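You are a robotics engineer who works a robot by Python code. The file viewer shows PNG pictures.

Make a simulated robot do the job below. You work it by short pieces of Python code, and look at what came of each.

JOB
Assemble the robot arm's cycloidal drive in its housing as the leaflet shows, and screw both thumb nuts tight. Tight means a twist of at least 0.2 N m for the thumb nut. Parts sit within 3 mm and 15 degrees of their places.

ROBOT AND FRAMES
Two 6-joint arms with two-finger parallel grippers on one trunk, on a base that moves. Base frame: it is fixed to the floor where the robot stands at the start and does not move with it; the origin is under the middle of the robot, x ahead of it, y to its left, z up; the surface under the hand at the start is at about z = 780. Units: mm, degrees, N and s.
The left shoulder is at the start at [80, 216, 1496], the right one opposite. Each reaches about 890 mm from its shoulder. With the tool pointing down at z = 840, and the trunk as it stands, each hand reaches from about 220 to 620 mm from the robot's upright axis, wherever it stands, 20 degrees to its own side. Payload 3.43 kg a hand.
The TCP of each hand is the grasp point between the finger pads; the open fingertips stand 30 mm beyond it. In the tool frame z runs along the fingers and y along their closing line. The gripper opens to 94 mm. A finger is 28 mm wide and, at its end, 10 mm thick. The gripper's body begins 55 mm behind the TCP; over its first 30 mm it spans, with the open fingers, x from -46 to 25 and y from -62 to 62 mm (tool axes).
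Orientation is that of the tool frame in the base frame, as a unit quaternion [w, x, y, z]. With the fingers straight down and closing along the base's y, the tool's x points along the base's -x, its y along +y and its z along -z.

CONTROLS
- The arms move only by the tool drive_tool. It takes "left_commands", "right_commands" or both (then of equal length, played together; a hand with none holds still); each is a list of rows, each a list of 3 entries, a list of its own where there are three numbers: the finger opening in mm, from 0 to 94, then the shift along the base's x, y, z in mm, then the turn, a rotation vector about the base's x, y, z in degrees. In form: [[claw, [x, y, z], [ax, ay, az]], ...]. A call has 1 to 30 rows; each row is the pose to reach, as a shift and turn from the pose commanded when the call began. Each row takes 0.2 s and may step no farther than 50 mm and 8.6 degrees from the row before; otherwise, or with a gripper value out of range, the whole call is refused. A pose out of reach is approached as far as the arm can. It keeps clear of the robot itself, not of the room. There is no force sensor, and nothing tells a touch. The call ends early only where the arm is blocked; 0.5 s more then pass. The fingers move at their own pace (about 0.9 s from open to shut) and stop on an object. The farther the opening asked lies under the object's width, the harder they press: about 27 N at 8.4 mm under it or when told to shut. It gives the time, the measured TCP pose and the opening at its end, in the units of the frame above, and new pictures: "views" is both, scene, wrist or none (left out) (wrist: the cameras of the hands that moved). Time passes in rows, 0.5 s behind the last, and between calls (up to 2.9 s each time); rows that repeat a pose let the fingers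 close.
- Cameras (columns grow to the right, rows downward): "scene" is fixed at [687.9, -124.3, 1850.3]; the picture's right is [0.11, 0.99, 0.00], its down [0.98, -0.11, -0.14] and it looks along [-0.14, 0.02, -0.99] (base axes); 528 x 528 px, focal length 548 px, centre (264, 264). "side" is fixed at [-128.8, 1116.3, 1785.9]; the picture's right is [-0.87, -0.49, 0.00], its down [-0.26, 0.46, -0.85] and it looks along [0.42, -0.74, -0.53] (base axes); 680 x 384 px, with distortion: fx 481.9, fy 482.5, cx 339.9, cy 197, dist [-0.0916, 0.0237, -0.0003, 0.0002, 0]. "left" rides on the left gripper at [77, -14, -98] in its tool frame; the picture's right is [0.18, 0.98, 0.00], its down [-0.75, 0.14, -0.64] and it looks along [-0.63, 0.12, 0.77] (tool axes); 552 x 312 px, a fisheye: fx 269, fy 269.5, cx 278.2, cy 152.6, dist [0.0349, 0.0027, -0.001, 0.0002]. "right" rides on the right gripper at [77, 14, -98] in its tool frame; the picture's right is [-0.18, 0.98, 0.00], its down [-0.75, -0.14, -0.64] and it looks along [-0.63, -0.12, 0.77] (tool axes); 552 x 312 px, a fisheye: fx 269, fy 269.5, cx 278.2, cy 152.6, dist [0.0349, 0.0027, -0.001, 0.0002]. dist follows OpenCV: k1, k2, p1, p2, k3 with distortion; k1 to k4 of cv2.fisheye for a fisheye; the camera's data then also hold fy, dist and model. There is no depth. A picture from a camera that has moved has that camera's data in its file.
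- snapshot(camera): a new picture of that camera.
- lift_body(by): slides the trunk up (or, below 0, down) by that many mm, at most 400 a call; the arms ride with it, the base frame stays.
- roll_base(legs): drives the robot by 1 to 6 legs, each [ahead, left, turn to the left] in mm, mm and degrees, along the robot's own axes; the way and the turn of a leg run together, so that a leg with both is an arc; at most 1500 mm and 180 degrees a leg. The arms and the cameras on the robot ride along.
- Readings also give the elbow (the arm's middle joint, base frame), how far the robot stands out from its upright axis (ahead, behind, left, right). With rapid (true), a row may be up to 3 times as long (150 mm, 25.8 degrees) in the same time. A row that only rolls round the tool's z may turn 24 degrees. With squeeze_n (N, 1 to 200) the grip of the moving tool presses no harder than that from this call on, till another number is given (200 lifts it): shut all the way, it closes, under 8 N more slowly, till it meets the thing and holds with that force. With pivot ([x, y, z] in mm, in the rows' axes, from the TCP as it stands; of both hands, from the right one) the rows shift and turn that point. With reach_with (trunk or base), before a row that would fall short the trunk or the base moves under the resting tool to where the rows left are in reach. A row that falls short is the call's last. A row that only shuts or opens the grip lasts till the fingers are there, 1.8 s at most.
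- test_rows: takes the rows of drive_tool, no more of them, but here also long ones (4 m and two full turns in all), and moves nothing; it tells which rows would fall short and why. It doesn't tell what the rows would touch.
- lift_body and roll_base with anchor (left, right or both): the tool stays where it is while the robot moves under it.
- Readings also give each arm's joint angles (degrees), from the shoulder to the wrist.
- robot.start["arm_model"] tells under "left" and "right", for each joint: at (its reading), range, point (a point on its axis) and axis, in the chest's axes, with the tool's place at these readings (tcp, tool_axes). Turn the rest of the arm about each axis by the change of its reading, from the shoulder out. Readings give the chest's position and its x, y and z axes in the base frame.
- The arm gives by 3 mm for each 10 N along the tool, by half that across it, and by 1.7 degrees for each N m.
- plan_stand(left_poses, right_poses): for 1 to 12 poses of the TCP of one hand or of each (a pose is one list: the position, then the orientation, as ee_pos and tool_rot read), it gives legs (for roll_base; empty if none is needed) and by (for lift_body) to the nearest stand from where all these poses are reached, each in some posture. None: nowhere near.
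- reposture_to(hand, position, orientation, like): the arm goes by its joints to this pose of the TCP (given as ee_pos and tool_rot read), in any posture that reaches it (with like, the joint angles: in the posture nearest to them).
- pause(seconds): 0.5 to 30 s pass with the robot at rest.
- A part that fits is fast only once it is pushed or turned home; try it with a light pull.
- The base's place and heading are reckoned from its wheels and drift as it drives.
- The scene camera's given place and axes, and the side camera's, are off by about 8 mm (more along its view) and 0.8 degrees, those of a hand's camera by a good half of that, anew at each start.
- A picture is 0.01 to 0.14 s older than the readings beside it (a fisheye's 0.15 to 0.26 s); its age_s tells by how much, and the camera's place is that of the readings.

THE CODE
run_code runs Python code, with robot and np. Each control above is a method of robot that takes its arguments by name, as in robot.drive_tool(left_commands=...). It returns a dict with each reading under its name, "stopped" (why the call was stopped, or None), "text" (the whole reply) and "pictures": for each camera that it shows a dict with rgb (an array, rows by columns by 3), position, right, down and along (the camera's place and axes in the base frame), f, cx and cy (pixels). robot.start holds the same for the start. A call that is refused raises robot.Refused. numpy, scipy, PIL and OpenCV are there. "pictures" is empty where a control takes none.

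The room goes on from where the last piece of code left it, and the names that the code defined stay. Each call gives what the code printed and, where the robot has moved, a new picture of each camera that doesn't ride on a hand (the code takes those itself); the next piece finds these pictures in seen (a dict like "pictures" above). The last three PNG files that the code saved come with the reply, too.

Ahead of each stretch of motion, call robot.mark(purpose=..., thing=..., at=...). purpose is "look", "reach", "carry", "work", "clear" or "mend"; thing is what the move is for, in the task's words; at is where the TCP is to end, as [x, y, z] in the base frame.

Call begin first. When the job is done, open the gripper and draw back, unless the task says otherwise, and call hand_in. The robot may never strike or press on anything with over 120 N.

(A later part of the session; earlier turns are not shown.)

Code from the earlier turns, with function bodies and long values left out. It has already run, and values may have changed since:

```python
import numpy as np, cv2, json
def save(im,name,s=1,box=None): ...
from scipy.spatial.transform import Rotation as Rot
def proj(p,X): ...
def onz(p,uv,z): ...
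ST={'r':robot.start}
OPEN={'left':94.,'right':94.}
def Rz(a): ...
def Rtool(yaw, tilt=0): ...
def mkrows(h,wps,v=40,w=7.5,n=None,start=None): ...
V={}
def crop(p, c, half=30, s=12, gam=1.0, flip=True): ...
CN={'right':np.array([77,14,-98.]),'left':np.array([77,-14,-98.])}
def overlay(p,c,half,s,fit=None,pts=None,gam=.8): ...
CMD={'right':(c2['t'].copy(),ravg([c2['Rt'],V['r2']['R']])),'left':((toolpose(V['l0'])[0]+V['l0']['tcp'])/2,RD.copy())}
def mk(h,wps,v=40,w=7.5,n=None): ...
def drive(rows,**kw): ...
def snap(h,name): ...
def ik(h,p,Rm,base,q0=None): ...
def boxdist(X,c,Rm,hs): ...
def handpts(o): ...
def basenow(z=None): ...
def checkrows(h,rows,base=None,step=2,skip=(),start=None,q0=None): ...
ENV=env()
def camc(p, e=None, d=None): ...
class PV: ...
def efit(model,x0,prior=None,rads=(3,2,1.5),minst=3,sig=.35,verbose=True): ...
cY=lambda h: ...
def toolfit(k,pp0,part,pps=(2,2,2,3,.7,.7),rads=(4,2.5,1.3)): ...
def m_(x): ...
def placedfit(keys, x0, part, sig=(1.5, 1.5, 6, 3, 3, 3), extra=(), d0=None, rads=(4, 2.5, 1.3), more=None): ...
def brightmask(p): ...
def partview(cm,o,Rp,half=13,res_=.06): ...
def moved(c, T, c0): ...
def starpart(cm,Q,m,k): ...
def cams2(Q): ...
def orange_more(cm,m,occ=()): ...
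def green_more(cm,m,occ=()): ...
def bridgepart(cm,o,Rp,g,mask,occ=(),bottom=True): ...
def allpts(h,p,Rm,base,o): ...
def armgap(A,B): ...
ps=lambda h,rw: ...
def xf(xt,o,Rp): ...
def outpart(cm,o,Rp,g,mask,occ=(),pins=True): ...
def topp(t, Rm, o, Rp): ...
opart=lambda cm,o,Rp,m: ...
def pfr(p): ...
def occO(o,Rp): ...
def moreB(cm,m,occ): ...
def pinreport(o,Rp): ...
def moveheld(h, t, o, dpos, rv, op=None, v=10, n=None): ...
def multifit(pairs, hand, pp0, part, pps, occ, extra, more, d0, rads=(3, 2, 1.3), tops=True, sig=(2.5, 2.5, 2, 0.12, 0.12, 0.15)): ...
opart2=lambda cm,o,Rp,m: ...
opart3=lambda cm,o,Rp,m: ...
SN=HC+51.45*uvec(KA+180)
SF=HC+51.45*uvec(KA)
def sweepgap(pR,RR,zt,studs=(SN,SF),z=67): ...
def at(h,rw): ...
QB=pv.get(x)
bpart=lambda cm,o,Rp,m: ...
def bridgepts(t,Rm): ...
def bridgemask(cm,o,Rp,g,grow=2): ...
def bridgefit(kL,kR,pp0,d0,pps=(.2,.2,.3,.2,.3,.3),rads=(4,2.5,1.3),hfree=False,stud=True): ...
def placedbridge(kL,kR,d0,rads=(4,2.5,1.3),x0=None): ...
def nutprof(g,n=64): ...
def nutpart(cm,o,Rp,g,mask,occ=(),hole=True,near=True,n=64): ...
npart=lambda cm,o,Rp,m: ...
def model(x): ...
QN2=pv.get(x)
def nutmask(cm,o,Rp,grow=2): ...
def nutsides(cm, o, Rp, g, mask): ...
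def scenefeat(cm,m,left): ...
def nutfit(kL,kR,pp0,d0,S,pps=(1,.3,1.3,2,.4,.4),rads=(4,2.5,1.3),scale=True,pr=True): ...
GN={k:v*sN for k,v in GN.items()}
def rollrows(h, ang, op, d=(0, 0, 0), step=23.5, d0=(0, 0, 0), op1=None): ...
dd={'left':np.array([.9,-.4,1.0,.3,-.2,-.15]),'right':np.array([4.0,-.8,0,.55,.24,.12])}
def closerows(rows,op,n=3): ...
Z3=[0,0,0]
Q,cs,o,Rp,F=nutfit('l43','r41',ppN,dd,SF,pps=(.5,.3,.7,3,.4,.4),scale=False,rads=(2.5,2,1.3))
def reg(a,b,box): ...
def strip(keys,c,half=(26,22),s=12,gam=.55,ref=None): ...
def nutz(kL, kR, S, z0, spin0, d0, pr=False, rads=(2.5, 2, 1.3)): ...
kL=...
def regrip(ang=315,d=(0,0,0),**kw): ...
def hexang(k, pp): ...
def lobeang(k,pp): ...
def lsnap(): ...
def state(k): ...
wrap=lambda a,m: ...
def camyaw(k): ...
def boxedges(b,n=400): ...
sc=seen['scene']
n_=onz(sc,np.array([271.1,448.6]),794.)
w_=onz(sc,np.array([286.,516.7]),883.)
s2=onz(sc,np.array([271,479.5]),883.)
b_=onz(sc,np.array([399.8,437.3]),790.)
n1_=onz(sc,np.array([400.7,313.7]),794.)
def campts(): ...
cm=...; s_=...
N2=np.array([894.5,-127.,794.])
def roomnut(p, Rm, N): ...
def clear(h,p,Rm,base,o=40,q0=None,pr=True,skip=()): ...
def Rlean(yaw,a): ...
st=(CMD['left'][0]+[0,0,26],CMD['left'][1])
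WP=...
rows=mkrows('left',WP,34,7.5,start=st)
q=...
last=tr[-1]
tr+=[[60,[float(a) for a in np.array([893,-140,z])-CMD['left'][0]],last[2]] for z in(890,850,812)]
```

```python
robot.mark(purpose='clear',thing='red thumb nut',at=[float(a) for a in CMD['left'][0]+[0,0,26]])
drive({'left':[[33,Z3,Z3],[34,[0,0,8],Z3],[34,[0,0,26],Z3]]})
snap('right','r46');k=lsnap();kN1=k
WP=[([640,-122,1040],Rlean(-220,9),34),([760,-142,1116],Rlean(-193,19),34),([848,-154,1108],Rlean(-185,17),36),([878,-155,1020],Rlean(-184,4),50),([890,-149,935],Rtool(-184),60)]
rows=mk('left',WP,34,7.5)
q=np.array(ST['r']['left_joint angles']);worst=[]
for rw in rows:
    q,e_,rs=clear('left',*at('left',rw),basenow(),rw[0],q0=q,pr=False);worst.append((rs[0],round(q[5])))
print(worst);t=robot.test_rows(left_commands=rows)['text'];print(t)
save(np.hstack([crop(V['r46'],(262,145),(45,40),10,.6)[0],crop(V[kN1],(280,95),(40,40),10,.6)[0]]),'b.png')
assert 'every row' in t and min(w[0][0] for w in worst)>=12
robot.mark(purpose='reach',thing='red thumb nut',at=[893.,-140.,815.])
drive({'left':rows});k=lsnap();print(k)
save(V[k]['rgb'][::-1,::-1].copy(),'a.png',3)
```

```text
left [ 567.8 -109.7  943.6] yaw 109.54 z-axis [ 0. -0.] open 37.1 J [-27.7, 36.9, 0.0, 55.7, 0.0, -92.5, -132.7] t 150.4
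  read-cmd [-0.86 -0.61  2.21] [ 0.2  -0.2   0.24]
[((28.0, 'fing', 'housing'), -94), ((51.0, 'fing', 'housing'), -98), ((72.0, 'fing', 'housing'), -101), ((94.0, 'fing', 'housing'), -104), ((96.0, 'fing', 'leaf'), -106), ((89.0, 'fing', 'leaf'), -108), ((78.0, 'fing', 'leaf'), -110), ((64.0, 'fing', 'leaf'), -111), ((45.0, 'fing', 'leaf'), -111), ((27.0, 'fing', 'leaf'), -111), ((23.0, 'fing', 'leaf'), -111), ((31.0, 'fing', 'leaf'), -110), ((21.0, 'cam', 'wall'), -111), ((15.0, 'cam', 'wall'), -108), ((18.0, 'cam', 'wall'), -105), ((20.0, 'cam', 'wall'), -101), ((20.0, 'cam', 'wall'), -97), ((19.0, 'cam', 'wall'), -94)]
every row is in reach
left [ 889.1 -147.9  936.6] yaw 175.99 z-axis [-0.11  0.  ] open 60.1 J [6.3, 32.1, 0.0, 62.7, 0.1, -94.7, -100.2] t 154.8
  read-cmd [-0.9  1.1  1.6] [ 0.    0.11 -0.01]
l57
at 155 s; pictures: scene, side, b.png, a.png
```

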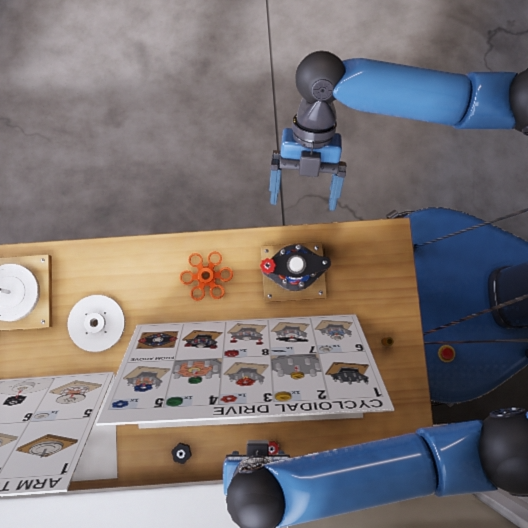

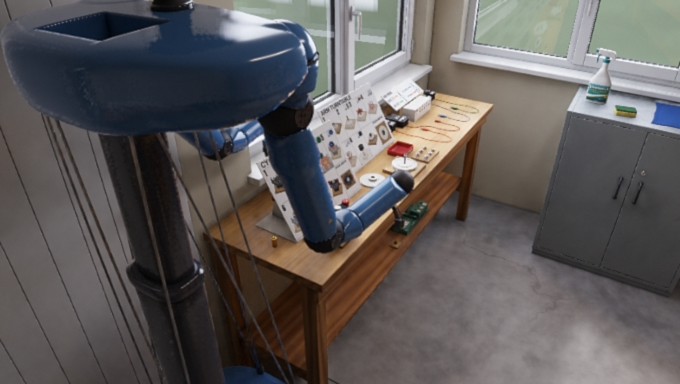

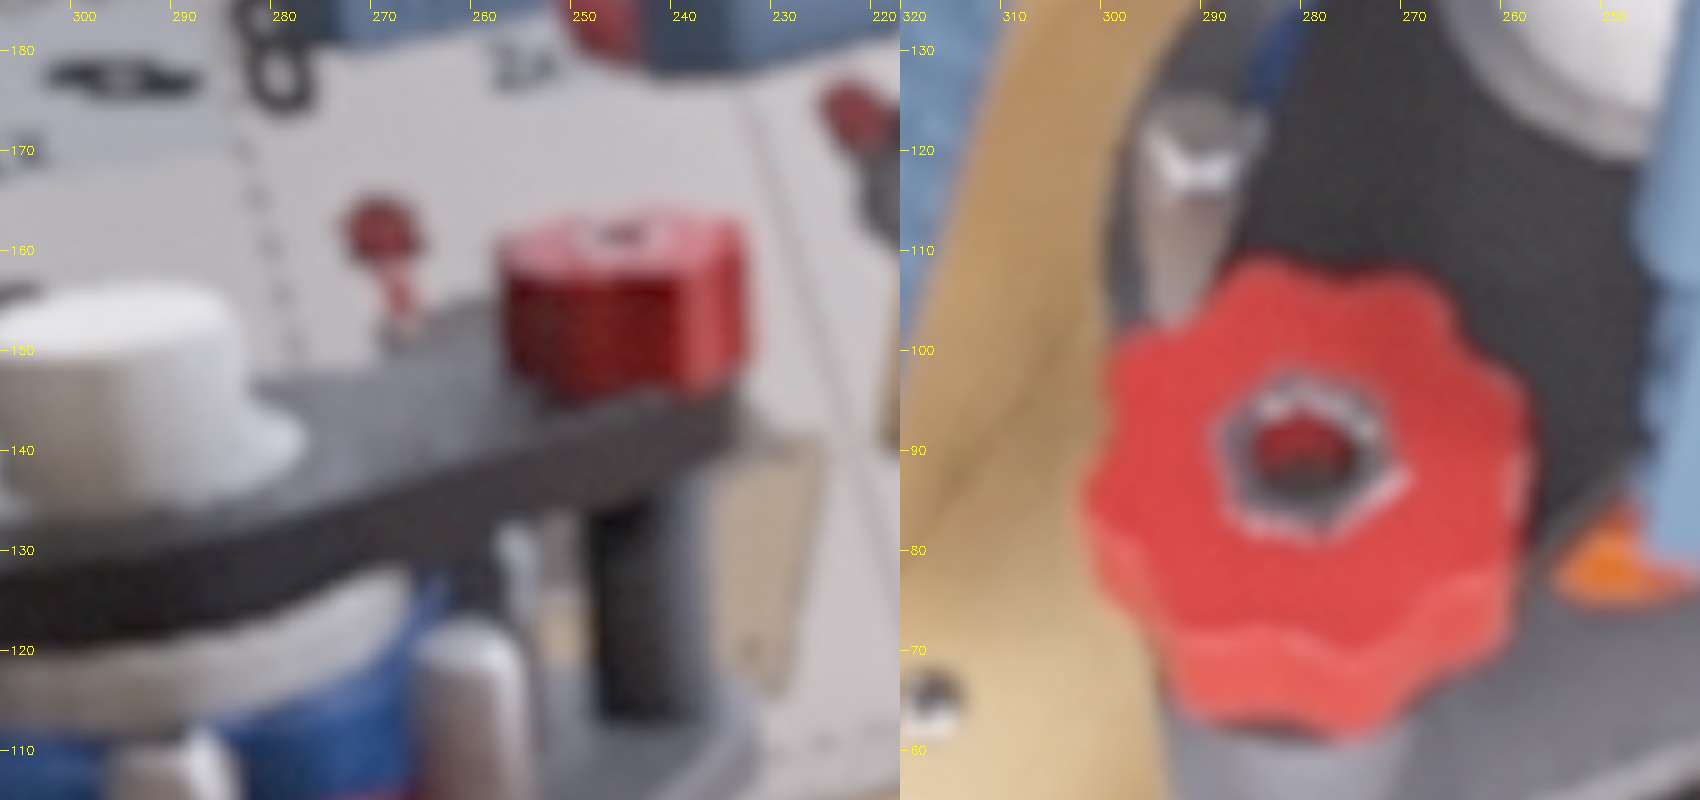

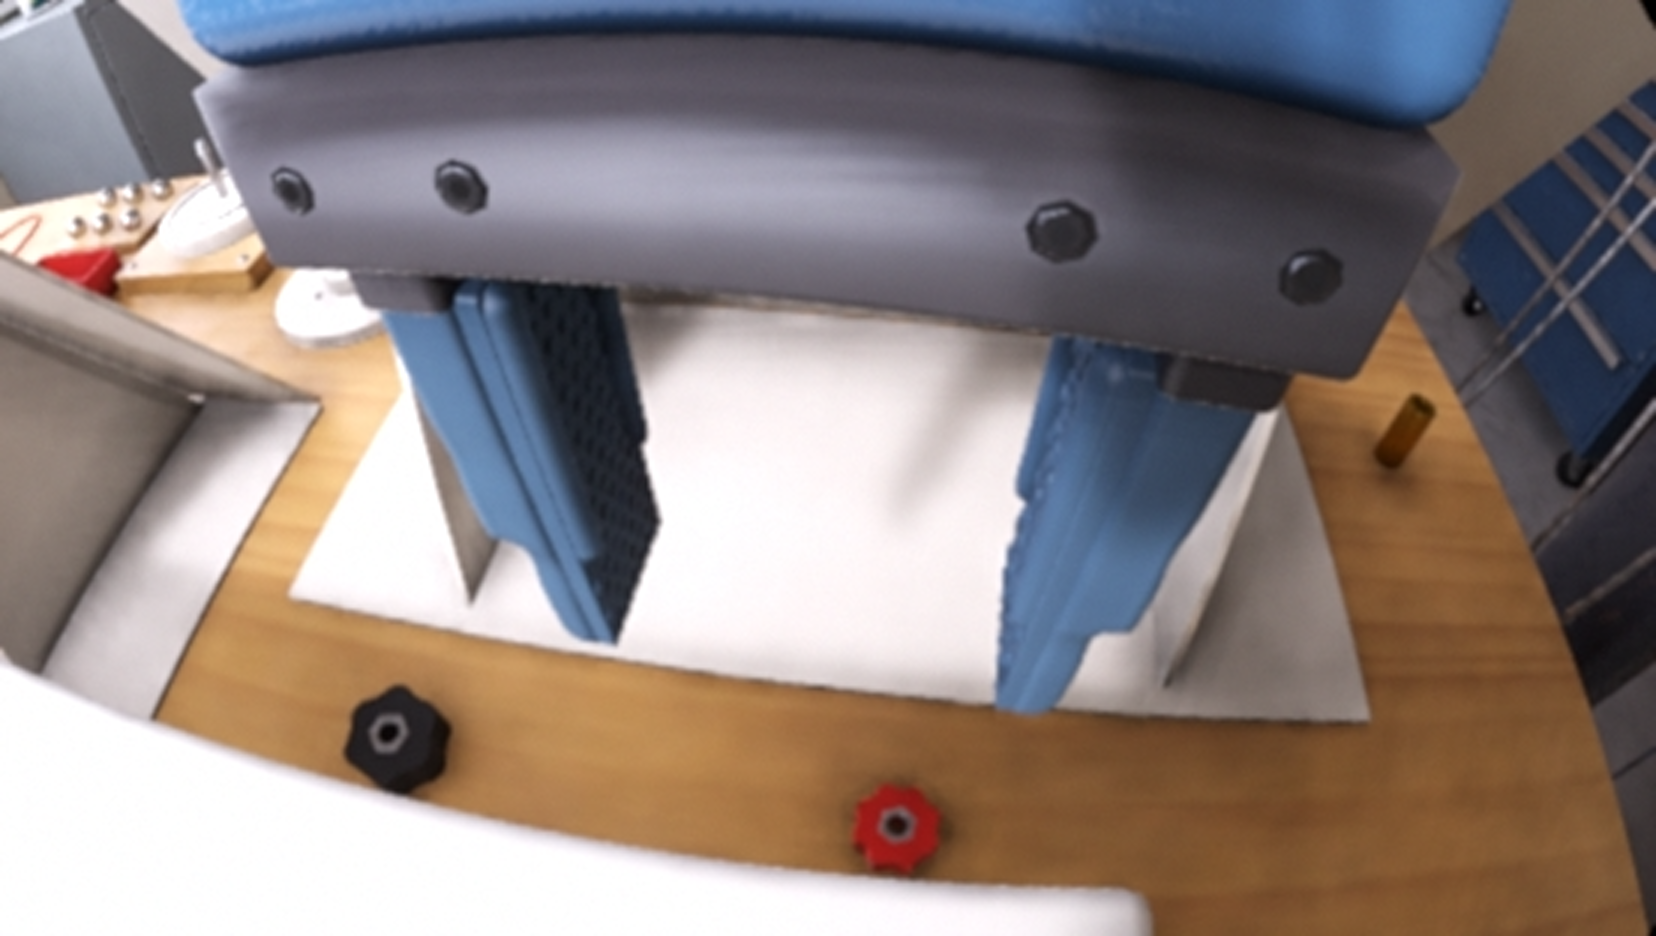

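```python
cm=camc(V['l57']);c0=np.ravel(onz(cm,np.array([551-897/3+.33,311-824/3+.33]),794.));best=None
for a in(0,15,30):
    pv=PV();pv.add('c',c0,[2,2,.5]);pv.add('a',a,15)
    x,sd_,F=efit(lambda x:nutpart(cm,x[:3],Rz(x[3]),GN,None),pv.x,pv.prior,rads=(2.5,2,1.3),verbose=False)
    rr=np.concatenate([np.where(ok,np.minimum(np.abs(np.sum((proj(c['cam'],c['X'])-q)*n,1)),1),np.nan) for c,(q,n,ok) in zip(*F)]);s_=np.nansum(1-rr)
    if best is None or s_>best[0]: best=(s_,x,F)
N2=best[1][:3];A2_=best[1][3]%45;print(N2,A2_,'t',cm['t'],'cmd',CMD['left'][0])
g=V['l57']['rgb'][...,2].astype(float);E_=[]
for u in range(185,420,20):
    col=g[:70,u];i=np.argmax(col<150);lin=col**2.2;hi,lo=lin[i-4],lin[i+3];j=i-4+np.argmax(lin[i-4:i+4]<(hi+lo)/2);E_.append([u,j-1+(lin[j-1]-(hi+lo)/2)/(lin[j-1]-lin[j])])
for z in(880,883): print(z,onz(cm,np.array(E_),z)[:,:2].round(1).tolist())
print('sill end',onz(cm,np.array([551-1150/3,311-925/3]),881))
save(overlay(cm,(245,35),(90,35),9,best[2]),'a.png')
```

```text
[ 895.76 -124.86  794.1 ] 20.500847856954355 t [ 889.88 -148.68  935.6 ] cmd [ 890. -149.  935.]
880 [[930.7, -90.7], [930.6, -102.4], [930.9, -113.7], [930.6, -124.8], [930.5, -135.8], [930.6, -146.8], [930.7, -158.0], [930.7, -169.3], [930.7, -181.0], [930.7, -193.2], [930.7, -206.0], [930.7, -219.6]]
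883 [[931.3, -91.7], [931.2, -103.1], [931.5, -114.2], [931.2, -125.1], [931.1, -135.9], [931.2, -146.7], [931.4, -157.6], [931.3, -168.7], [931.4, -180.2], [931.3, -192.1], [931.3, -204.7], [931.3, -218.0]]
sill end [937.82 -80.95 881.  ]
at 155 s; pictures: a.png
```

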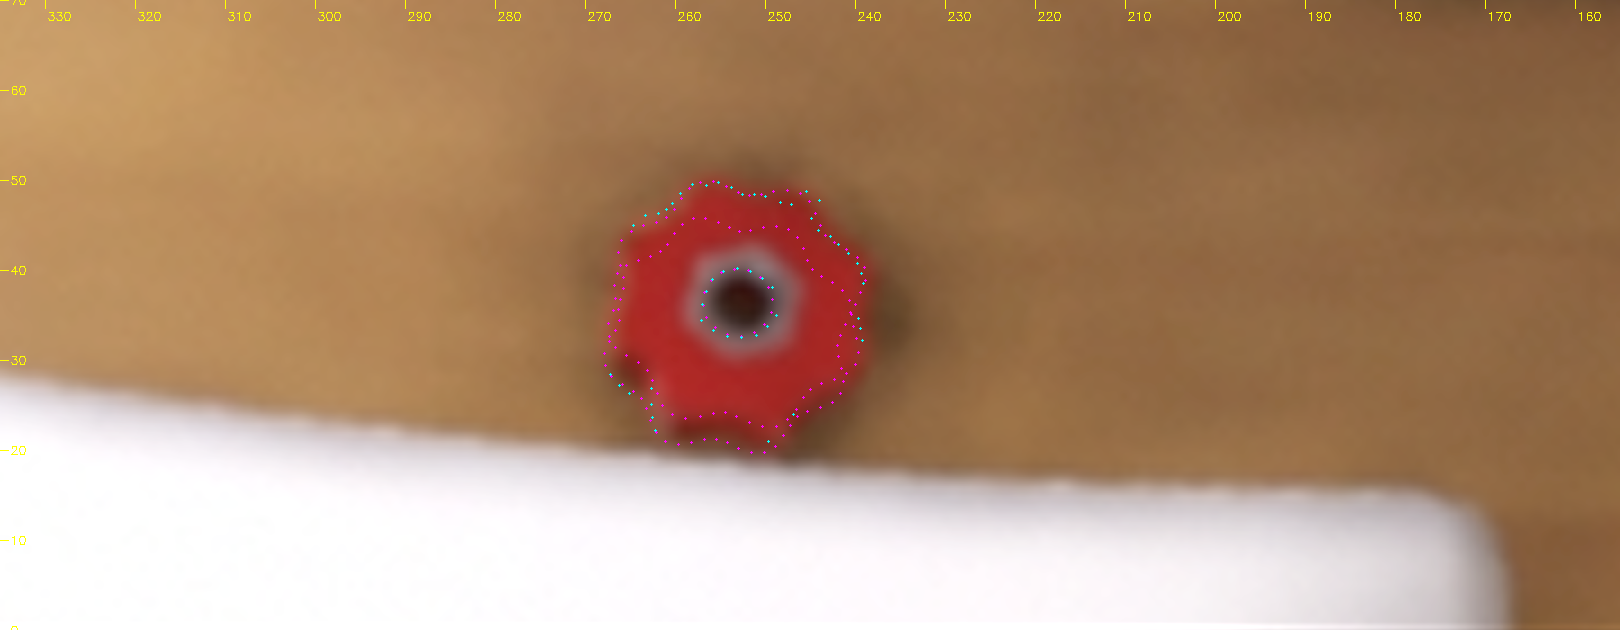

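```python
off=CMD['left'][0]-cm['t'];Rn=Rtool(-183.5);pN=N2+[-1,-13,20.8]+off;print(pN)
rows=mk('left',[(np.r_[pN[:2],890],Rn,62),(pN+[0,0,20],Rn,62),(pN,Rn,62)],v=24)
q=np.array(ST['r']['left_joint angles'])
for rw in rows: q,e_,rs=clear('left',*at('left',rw),basenow(),rw[0],q0=q)
t=robot.test_rows(left_commands=rows)['text'];print(t);assert 'every row' in t
robot.mark(purpose='reach',thing='red thumb nut',at=[float(a) for a in pN])
r=drive({'left':rows});print(r['chest position']);k=lsnap();cm=camc(V[k]);print(k,cm['t'])
save(V[k]['rgb'][::-1,::-1].copy(),'a.png',3)
```

```text
[ 894.88 -138.19  814.3 ]
left [ 892. -146.  925.] err 0.0 [   7.   31.    0.   62.   -0.  -93. -100.] [(16.0, 'cam', 'wall'), (22.0, 'fing', 'sill'), (36.0, 'body', 'leaf')]
left [ 894. -140.  906.] err 0.0 [   7.   31.    0.   59.    0.  -90. -100.] [(9.0, 'cam', 'wall'), (17.0, 'fing', 'sill'), (32.0, 'elb', 'leaf')]
left [ 895. -138.  886.] err 0.0 [   7.   31.    0.   55.    0.  -86. -100.] [(7.0, 'cam', 'wall'), (17.0, 'fing', 'sill'), (28.0, 'elb', 'leaf')]
left [ 895. -138.  865.] err 0.0 [   7.   32.    0.   50.    0.  -82. -100.] [(7.0, 'cam', 'wall'), (17.0, 'fing', 'sill'), (26.0, 'elb', 'leaf')]
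left [ 895. -138.  845.] err 0.0 [   7.   34.    0.   43.    0.  -77. -100.] [(7.0, 'cam', 'wall'), (17.0, 'body', 'sill'), (17.0, 'fing', 'sill')]
left [ 895. -138.  824.] err 0.0 [   7.   37.    0.   34.    0.  -70. -100.] [(5.0, 'body', 'sill'), (7.0, 'cam', 'wall'), (17.0, 'fing', 'sill')]
left [ 895. -138.  814.] err 0.0 [   7.   39.    0.   27.    0.  -66. -100.] [(5.0, 'body', 'sill'), (7.0, 'cam', 'wall'), (17.0, 'fing', 'sill')]
every row is in reach
left [ 895.4 -137.4  815.3] yaw 176.68 z-axis [0.   0.11] open 62.5 J [6.9, 39.8, 0.0, 25.9, 0.1, -65.8, -100.4] t 156.7
  read-cmd [0.52 0.79 1.  ] [ 0.11 -0.    0.18]
[615.9, 472.1, 1440.4]
l58 [ 895.35 -137.63  814.84]
at 157 s; pictures: scene, side, a.png
```

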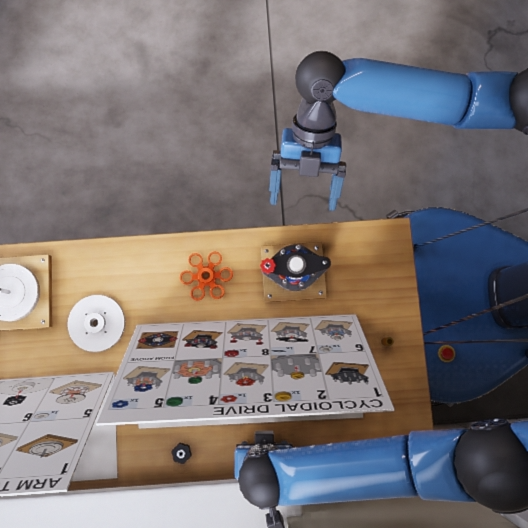

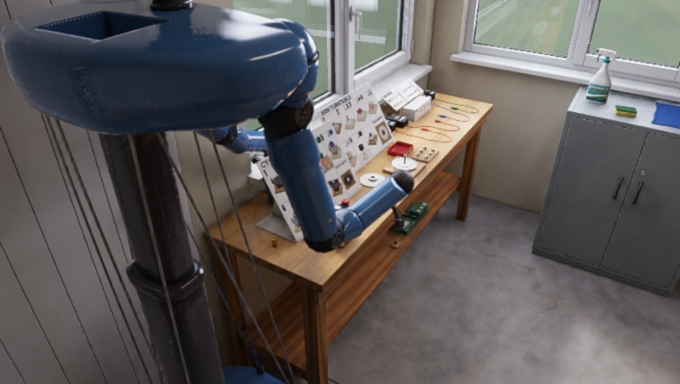

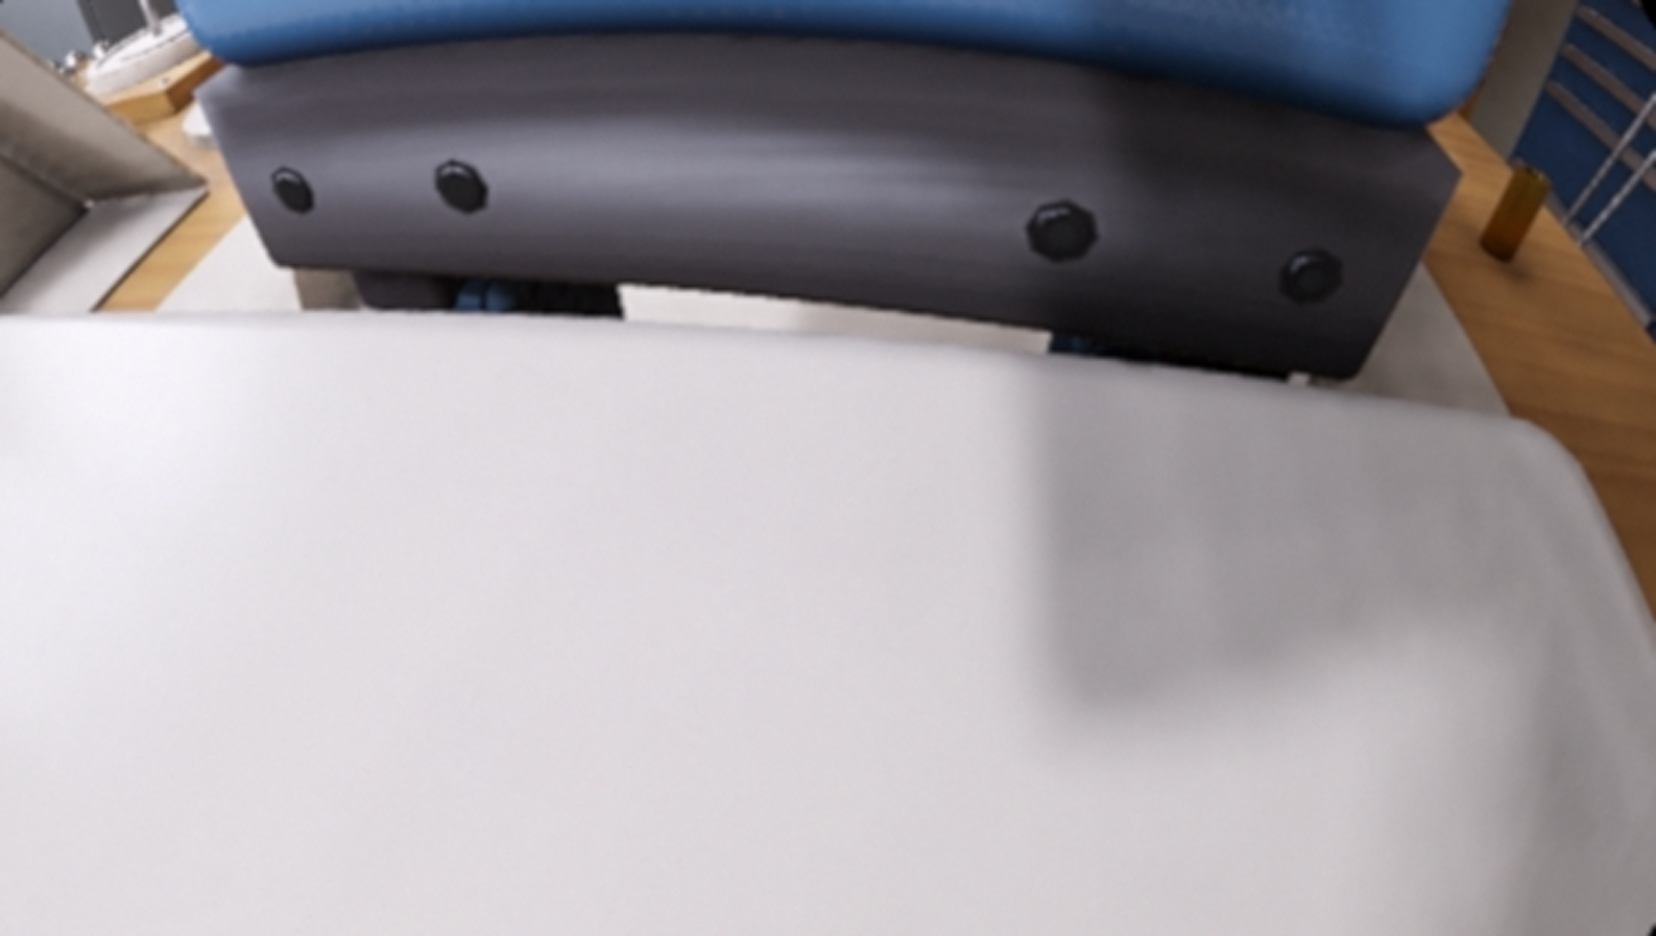

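```python
r=drive({'left':[[10,Z3,Z3]]});op=r['left_gripper'] if 'left_gripper' in r else None
k=lsnap();print(V[k]['open']);assert 22.5<V[k]['open']<26
p0=CMD['left'][0]
robot.mark(purpose='carry',thing='red thumb nut',at=[float(a) for a in SN+[0,0,72]])
rows=mk('left',[(p0+[-1,-1,25],None,10),(p0+[-4,-9,120],Rtool(-184),10)],v=30);checkrows('left',rows)
drive({'left':rows});k=lsnap();kh=k
pp=lobeang(k,np.array([-1,-.55,21.]));print(k,pp)
pp2,c2,F=toolfit(k,pp,npart,pps=(1.5,.5,1.5,3,.5,.5),rads=(3,2,1.3))
save(overlay(c2,(280,105),(60,45),11,F),'a.png')
```

```text
left [ 895.5 -137.5  815.2] yaw 176.68 z-axis [0.   0.11] open 23.9 J [6.9, 39.8, 0.0, 25.9, 0.1, -65.8, -100.4] t 157.7
  read-cmd [0.62 0.69 0.9 ] [ 0.11 -0.    0.18]
23.9
left 6 rows; min [((6.0, 'body', 'sill'), 0, np.float64(0.0)), ((9.0, 'cam', 'wall'), 1, np.float64(0.0))] max err 0.0 end q [   6.   32.    0.   62.   -0.  -94. -100.]
left [ 890.1 -146.3  936.5] yaw 175.99 z-axis [-0.11  0.  ] open 23.9 J [6.3, 31.7, 0.0, 63.2, 0.1, -94.9, -100.3] t 159.3
  read-cmd [-0.78  0.89  2.2 ] [ 0.    0.11 -0.01]
l60 [-0.58 -0.5  20.73 21.95  0.04  0.02]
n 55 med|r| 0.17 px >1px 0.00
in tool [-0.44 -0.51 20.5  21.9   0.26  0.12] sd [0.23 0.07 0.35 0.55 0.43 0.41]
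at 159 s; pictures: scene, side, a.png
```

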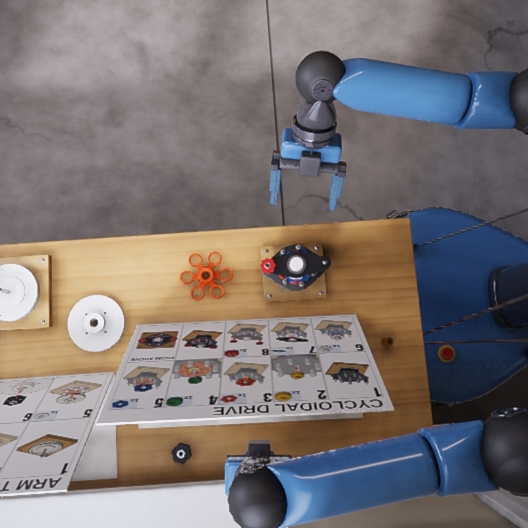

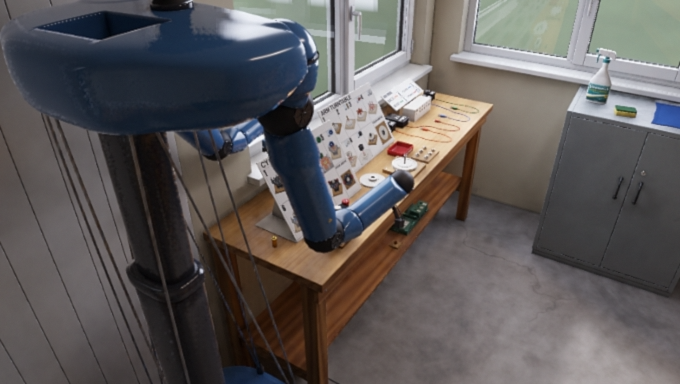

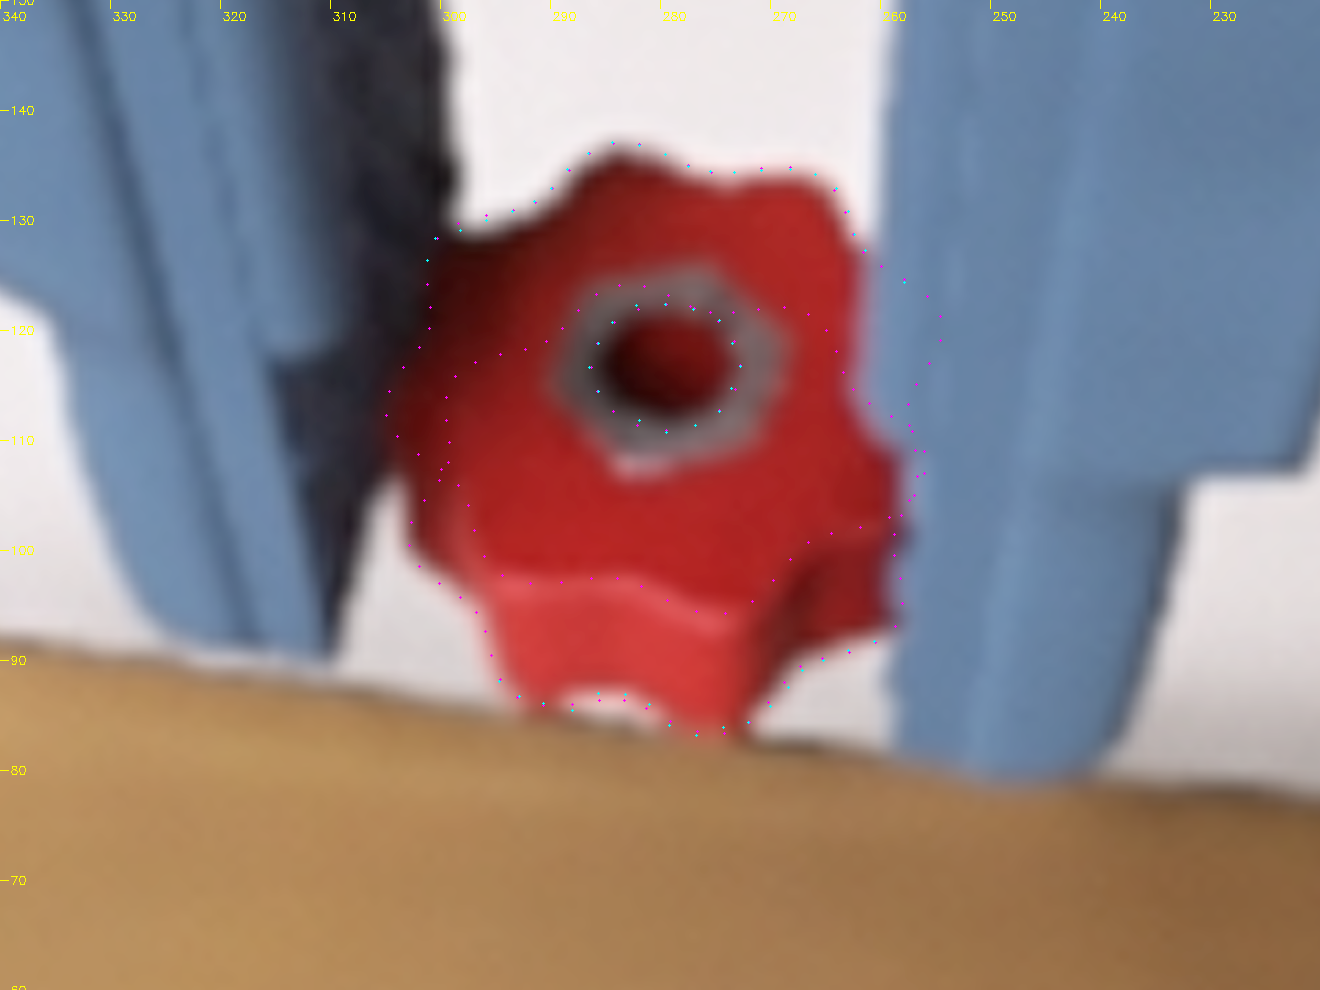

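```python
Y0=36.;Rn=Rtool(Y0);pH=SN+[0,0,45.2+5+33.3]-np.r_[(Rn@[-.45,-.5,0])[:2],0]-[.8,-.4,1.8];print(pH)
p0,R0=CMD['left']
rA=mk('left',[([878,-155,1020],Rlean(-184,4),10),([848,-152,1108],Rlean(-183,17),10),([762,-128,1117],Rlean(-168,19),10),([665,-75,1055],Rlean(-135,13),10),([608,-32,985],Rlean(-104,0),10)],34,7.8)
# no slowing at the joint between the two parts
pe,Re=at('left',rA[-1]);rA=rA[:-1];pa,Ra=at('left',rA[-1])
rB=[[10.,[float(a) for a in pe-p0],[float(a) for a in np.degrees(Rot.from_matrix(Re@R0.T).as_rotvec())]]]
fr=np.cumsum([.7,1,1,1,1,1,1,.5]);fr/=fr[-1]
for s in fr:
    u=1-(1-s)**2;p=np.r_[pe[:2]+(pH-pe)[:2]*u,pe[2]+(pH-pe)[2]*s];rB.append([10.,[float(a) for a in p-p0],[float(a) for a in np.degrees(Rot.from_matrix(Rtool(-104+(Y0+104)*s)@R0.T).as_rotvec())]])
rows=rA+rB;q=np.array(ST['r']['left_joint angles']);A_=allpts('right',*CMD['right'],basenow(),94);ok=True;prev=(p0,R0)
for rw in rows:
    p,Rm=at('left',rw);q,e_,rs=clear('left',p,Rm,basenow(),26,q0=q,pr=False);g=armgap(allpts('left',p,Rm,basenow(),26),A_)
    print(np.round(p),round(e_,1),np.round(q[5:]),rs[0],round(g),'step %.0f %.1f'%(np.linalg.norm(p-prev[0]),np.degrees(Rot.from_matrix(Rm@prev[1].T).magnitude())));prev=(p,Rm)
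print(len(rows),robot.test_rows(left_commands=rows)['text'])
```

```text
[568.58  -6.65 929.49]
[ 889. -150.  951.] 0.0 [ -97. -100.] (18.0, 'cam', 'wall') 319 step 17 0.8
[ 885. -153.  984.] 0.0 [-101. -100.] (19.0, 'cam', 'wall') 319 step 33 1.5
[ 879. -155. 1016.] 0.0 [-105.  -99.] (18.0, 'cam', 'wall') 319 step 33 1.5
[ 871. -155. 1052.] 0.0 [-108.  -98.] (14.0, 'cam', 'wall') 319 step 37 4.2
[ 861. -154. 1089.] 0.0 [-110.  -96.] (21.0, 'cam', 'wall') 319 step 38 4.6
[ 847. -152. 1108.] 0.0 [-110.  -94.] (31.0, 'fing', 'leaf') 319 step 24 4.5
[ 819. -146. 1113.] 0.0 [-111.  -86.] (25.0, 'fing', 'leaf') 319 step 29 5.6
[ 783. -135. 1116.] 0.0 [-112.  -77.] (32.0, 'fing', 'leaf') 319 step 38 5.6
[ 753. -124. 1116.] 0.0 [-112.  -67.] (55.0, 'fing', 'leaf') 305 step 32 6.2
[ 728. -113. 1108.] 0.0 [-113.  -57.] (66.0, 'fing', 'leaf') 275 step 29 7.6
[ 705. -100. 1092.] 0.0 [-113.  -47.] (76.0, 'fing', 'leaf') 245 step 31 7.6
[ 684.  -88. 1073.] 0.0 [-111.  -36.] (82.0, 'fing', 'leaf') 217 step 31 7.6
[ 666.  -76. 1056.] 0.0 [-110.  -26.] (81.0, 'fing', 'rib2') 194 step 28 7.6
[ 650.  -65. 1041.] 0.0 [-111.  -17.] (76.0, 'fing', 'rib2') 174 step 24 7.6
[ 636.  -55. 1026.] 0.0 [-111.   -8.] (78.0, 'fing', 'rib2') 154 step 23 7.6
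[ 623.  -45. 1010.] 0.0 [-111.    1.] (83.0, 'fing', 'housing') 135 step 23 7.6
[612. -36. 993.] 0.0 [-110.   10.] (68.0, 'fing', 'housing') 119 step 22 7.6
[608. -32. 985.] 0.0 [-110.   14.] (60.0, 'fing', 'housing') 112 step 10 3.8
[601. -27. 980.] 0.0 [-109.   28.] (55.0, 'fing', 'housing') 104 step 10 13.6
[592. -21. 972.] 0.0 [-108.   49.] (47.0, 'fing', 'housing') 89 step 13 19.4
[584. -17. 964.] 0.0 [-106.   70.] (39.0, 'fing', 'housing') 81 step 12 19.4
[578. -13. 956.] 0.0 [-105.   90.] (31.0, 'fing', 'housing') 66 step 11 19.4
[573. -10. 949.] 0.0 [-104.  110.] (24.0, 'fing', 'housing') 47 step 9 19.4
[570.  -8. 941.] 0.0 [-103.  130.] (16.0, 'fing', 'housing') 44 step 9 19.4
[569.  -7. 933.] 0.0 [-101.  150.] (8.0, 'fing', 'housing') 51 step 8 19.4
[569.  -7. 929.] 0.0 [-101.  159.] (4.0, 'fing', 'housing') 57 step 4 9.7
26 left hand would fall short: row 24, 25, 26 (row 24: joint 6 at its end (1 is at the shoulder); short by 2.0 mm and 57.0 degrees; another posture of the arm reaches the last pose; with reach_with the robot looks for a place from which the rows are in reach)
at 159 s; pictures: scene, side
```

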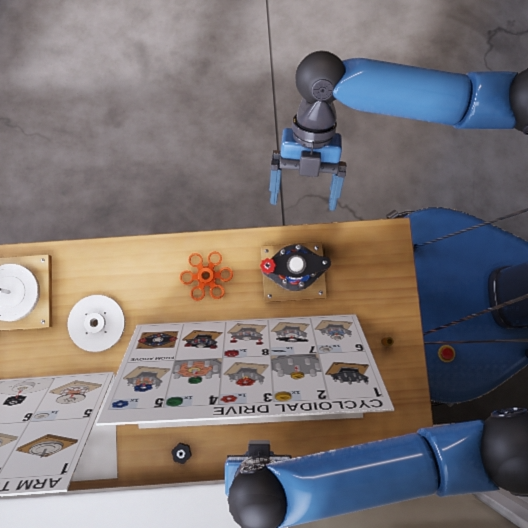

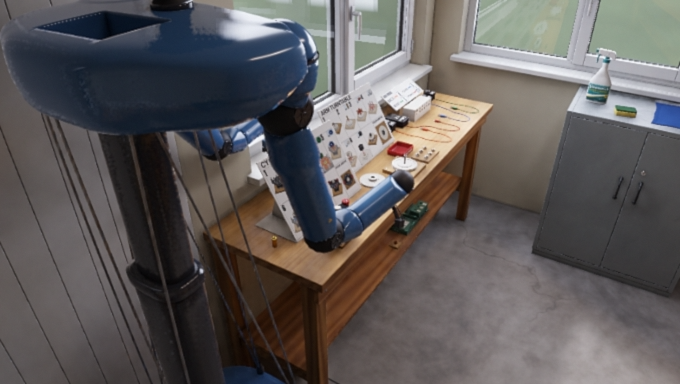

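```python
for i in range(1,len(rows)):
    v=np.array(rows[i][2]);u=np.array(rows[i-1][2]);alt=v*(1-360/np.linalg.norm(v))
    if np.linalg.norm(alt-u)<np.linalg.norm(v-u): rows[i][2]=[float(a) for a in alt]
print(np.round([r_[2] for r_ in rows[-9:]],1).tolist())
t=robot.test_rows(left_commands=rows)['text'];print(t);assert 'every row' in t
drive({'left':rows});kL=lsnap();snap('right','r47')
FIXN=[(SF+[0,0,48.4],np.eye(3))]
dd={'left':np.array([.8,-.4,1.3,0,0,0]),'right':np.array([4.0,-.8,0,.55,.24,.12])}
Q,cs,o,Rp,F=nutfit(kL,'r47',pp2*[1,1,1,1,0,0],dd,SN,scale=False)
save(overlay(cs['left'],(250,95),(85,75),8,F,gam=.6),'a.png');save(overlay(cs['right'],(340,130),(45,40),14,F),'b.png')
```

```text
[[0.0, 0.0, 80.0], [0.0, -0.0, 93.6], [0.0, -0.0, 113.1], [0.0, -0.0, 132.5], [0.0, -0.0, 151.9], [0.0, -0.0, 171.4], [-0.0, 0.0, 190.8], [-0.0, 0.0, 210.3], [-0.0, 0.0, 220.0]]
every row is in reach
Traceback (most recent call last):
  File "code131", line 6, in <module>
    drive({'left':rows});kL=lsnap();snap('right','r47')
    ~~~~~^^^^^^^^^^^^^^^
  File "code13", line 11, in drive
    r=robot.drive_tool(**a,**kw)
Refused: row 19 steps farther than a row can; nothing moved
at 159 s; pictures: scene, side
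```

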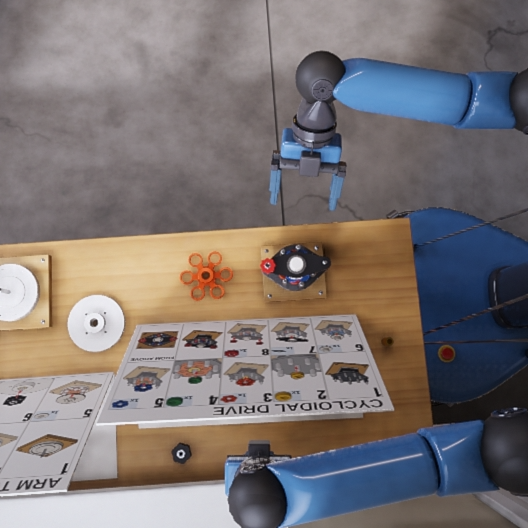

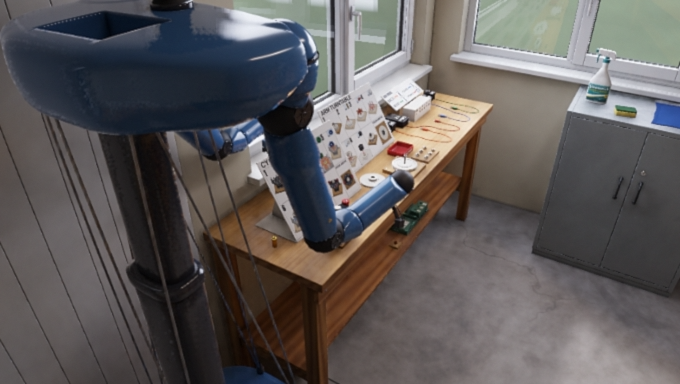

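```python
Y0=0.;Rn=Rtool(Y0);pH=SN+[0,0,45.2+5+33.3]-np.r_[(Rn@[-.45,-.5,0])[:2],0]-[.8,-.4,1.8];print(pH)
rows=mk('left',[([878,-155,1020],Rlean(-184,4),10),([848,-152,1108],Rlean(-183,17),10),([762,-128,1117],Rlean(-160,19),10),([665,-75,1058],Rlean(-118,13),10),([596,-24,985],Rlean(-66,2),10),(pH+[4,-2,20],Rtool(-22),10),(pH,Rn,10)],36,8.3)
def unwrap(rows):
    for i in range(1,len(rows)):
        v=np.array(rows[i][2]);u=np.array(rows[i-1][2]);alt=v*(1-360/max(np.linalg.norm(v),1e-9))
        if np.linalg.norm(alt-u)<np.linalg.norm(v-u): rows[i][2]=[float(a) for a in alt]
    return rows
rows=unwrap(rows);q=np.array(ST['r']['left_joint angles']);W_=[]
for rw in rows:
    p,Rm=at('left',rw);q,e_,rs=clear('left',p,Rm,basenow(),26,q0=q,pr=False);W_.append((rs[0][0] if rs[0][2]!='housing' else rs[1][0],round(q[5]),round(armgap(allpts('left',p,Rm,basenow(),26),A_)),round(p[2])))
print(len(rows),W_,np.round(np.linalg.norm(np.diff([r_[2] for r_ in rows],axis=0),axis=1),1))
t=robot.test_rows(left_commands=rows)['text'];print(t);assert 'every row' in t and len(rows)<=30 and min(w[0] for w in W_)>=12
drive({'left':rows});kL=lsnap();snap('right','r47')
FIXN=[(SF+[0,0,48.4],np.eye(3))]
dd={'left':np.array([.8,-.4,1.3,0,0,0]),'right':np.array([4.0,-.8,0,.55,.24,.12])}
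Q,cs,o,Rp,F=nutfit(kL,'r47',pp2*[1,1,1,1,0,0],dd,SN,scale=False)
save(overlay(cs['left'],(230,95),(95,75),8,F,gam=.6),'a.png');save(overlay(cs['right'],(340,130),(45,40),14,F),'b.png')
```

```text
[568.78  -6.29 929.49]
29 [(18.0, -97, 319, 952), (19.0, -101, 319, 986), (18.0, -106, 319, 1021), (15.0, -109, 319, 1060), (25.0, -111, 319, 1097), (28.0, -110, 319, 1110), (26.0, -111, 319, 1114), (39.0, -112, 319, 1117), (54.0, -113, 300, 1116), (63.0, -113, 274, 1109), (71.0, -113, 250, 1097), (77.0, -112, 227, 1082), (81.0, -111, 206, 1067), (73.0, -111, 189, 1055), (72.0, -111, 174, 1043), (77.0, -111, 160, 1031), (88.0, -110, 142, 1019), (99.0, -110, 126, 1008), (103.0, -109, 112, 997), (102.0, -109, 101, 988), (104.0, -108, 92, 980), (109.0, -107, 86, 973), (109.0, -106, 82, 967), (109.0, -106, 72, 961), (109.0, -105, 60, 955), (108.0, -104, 49, 948), (101.0, -103, 40, 941), (93.0, -101, 34, 933), (89.0, -101, 32, 929)] [1.6 1.7 4.9 4.9 4.6 8.1 8.1 8.1 8.1 8.1 8.1 8.1 8.1 8.1 8.1 8.1 8.2 8.2 8.2 8.1 8.1 8.1 8.1 8.1 8.1 8.1 8.1 4. ]
every row is in reach
left [566.6  -5.8 930.7] yaw -0.00 z-axis [0.23 0.  ] open 23.9 J [-33.4, 20.1, 0.0, 80.8, -0.1, -101.1, 123.6] t 165.5
  read-cmd [-2.18  0.49  1.21] [-0.   -0.23  0.  ]
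n 562 med|r| 0.50 px >1px 0.29
n 504 med|r| 0.31 px >1px 0.07
{'pp': [-1.007, -0.713, 21.252, 21.339, -0.234, 0.022], 'left': [-0.478, 1.37, 1.656, 0.304, -0.786, -0.342], 'right': [4.512, -0.692, -0.132, 0.528, 0.208, 0.167], 's': 1.0} sd pp [0.15 0.06 0.21] sd hand [0.13 0.09 0.16]
nut top rel [-0.67  1.58 63.15] bottom [-0.47  1.7  50.77] spin 21.0 axis [-0.89 -0.55] tcp rel [-2.01  2.18 84.39] tcp-cmd [-0.76  1.28  2.69]
at 166 s; pictures: scene, side, a.png, b.png
```

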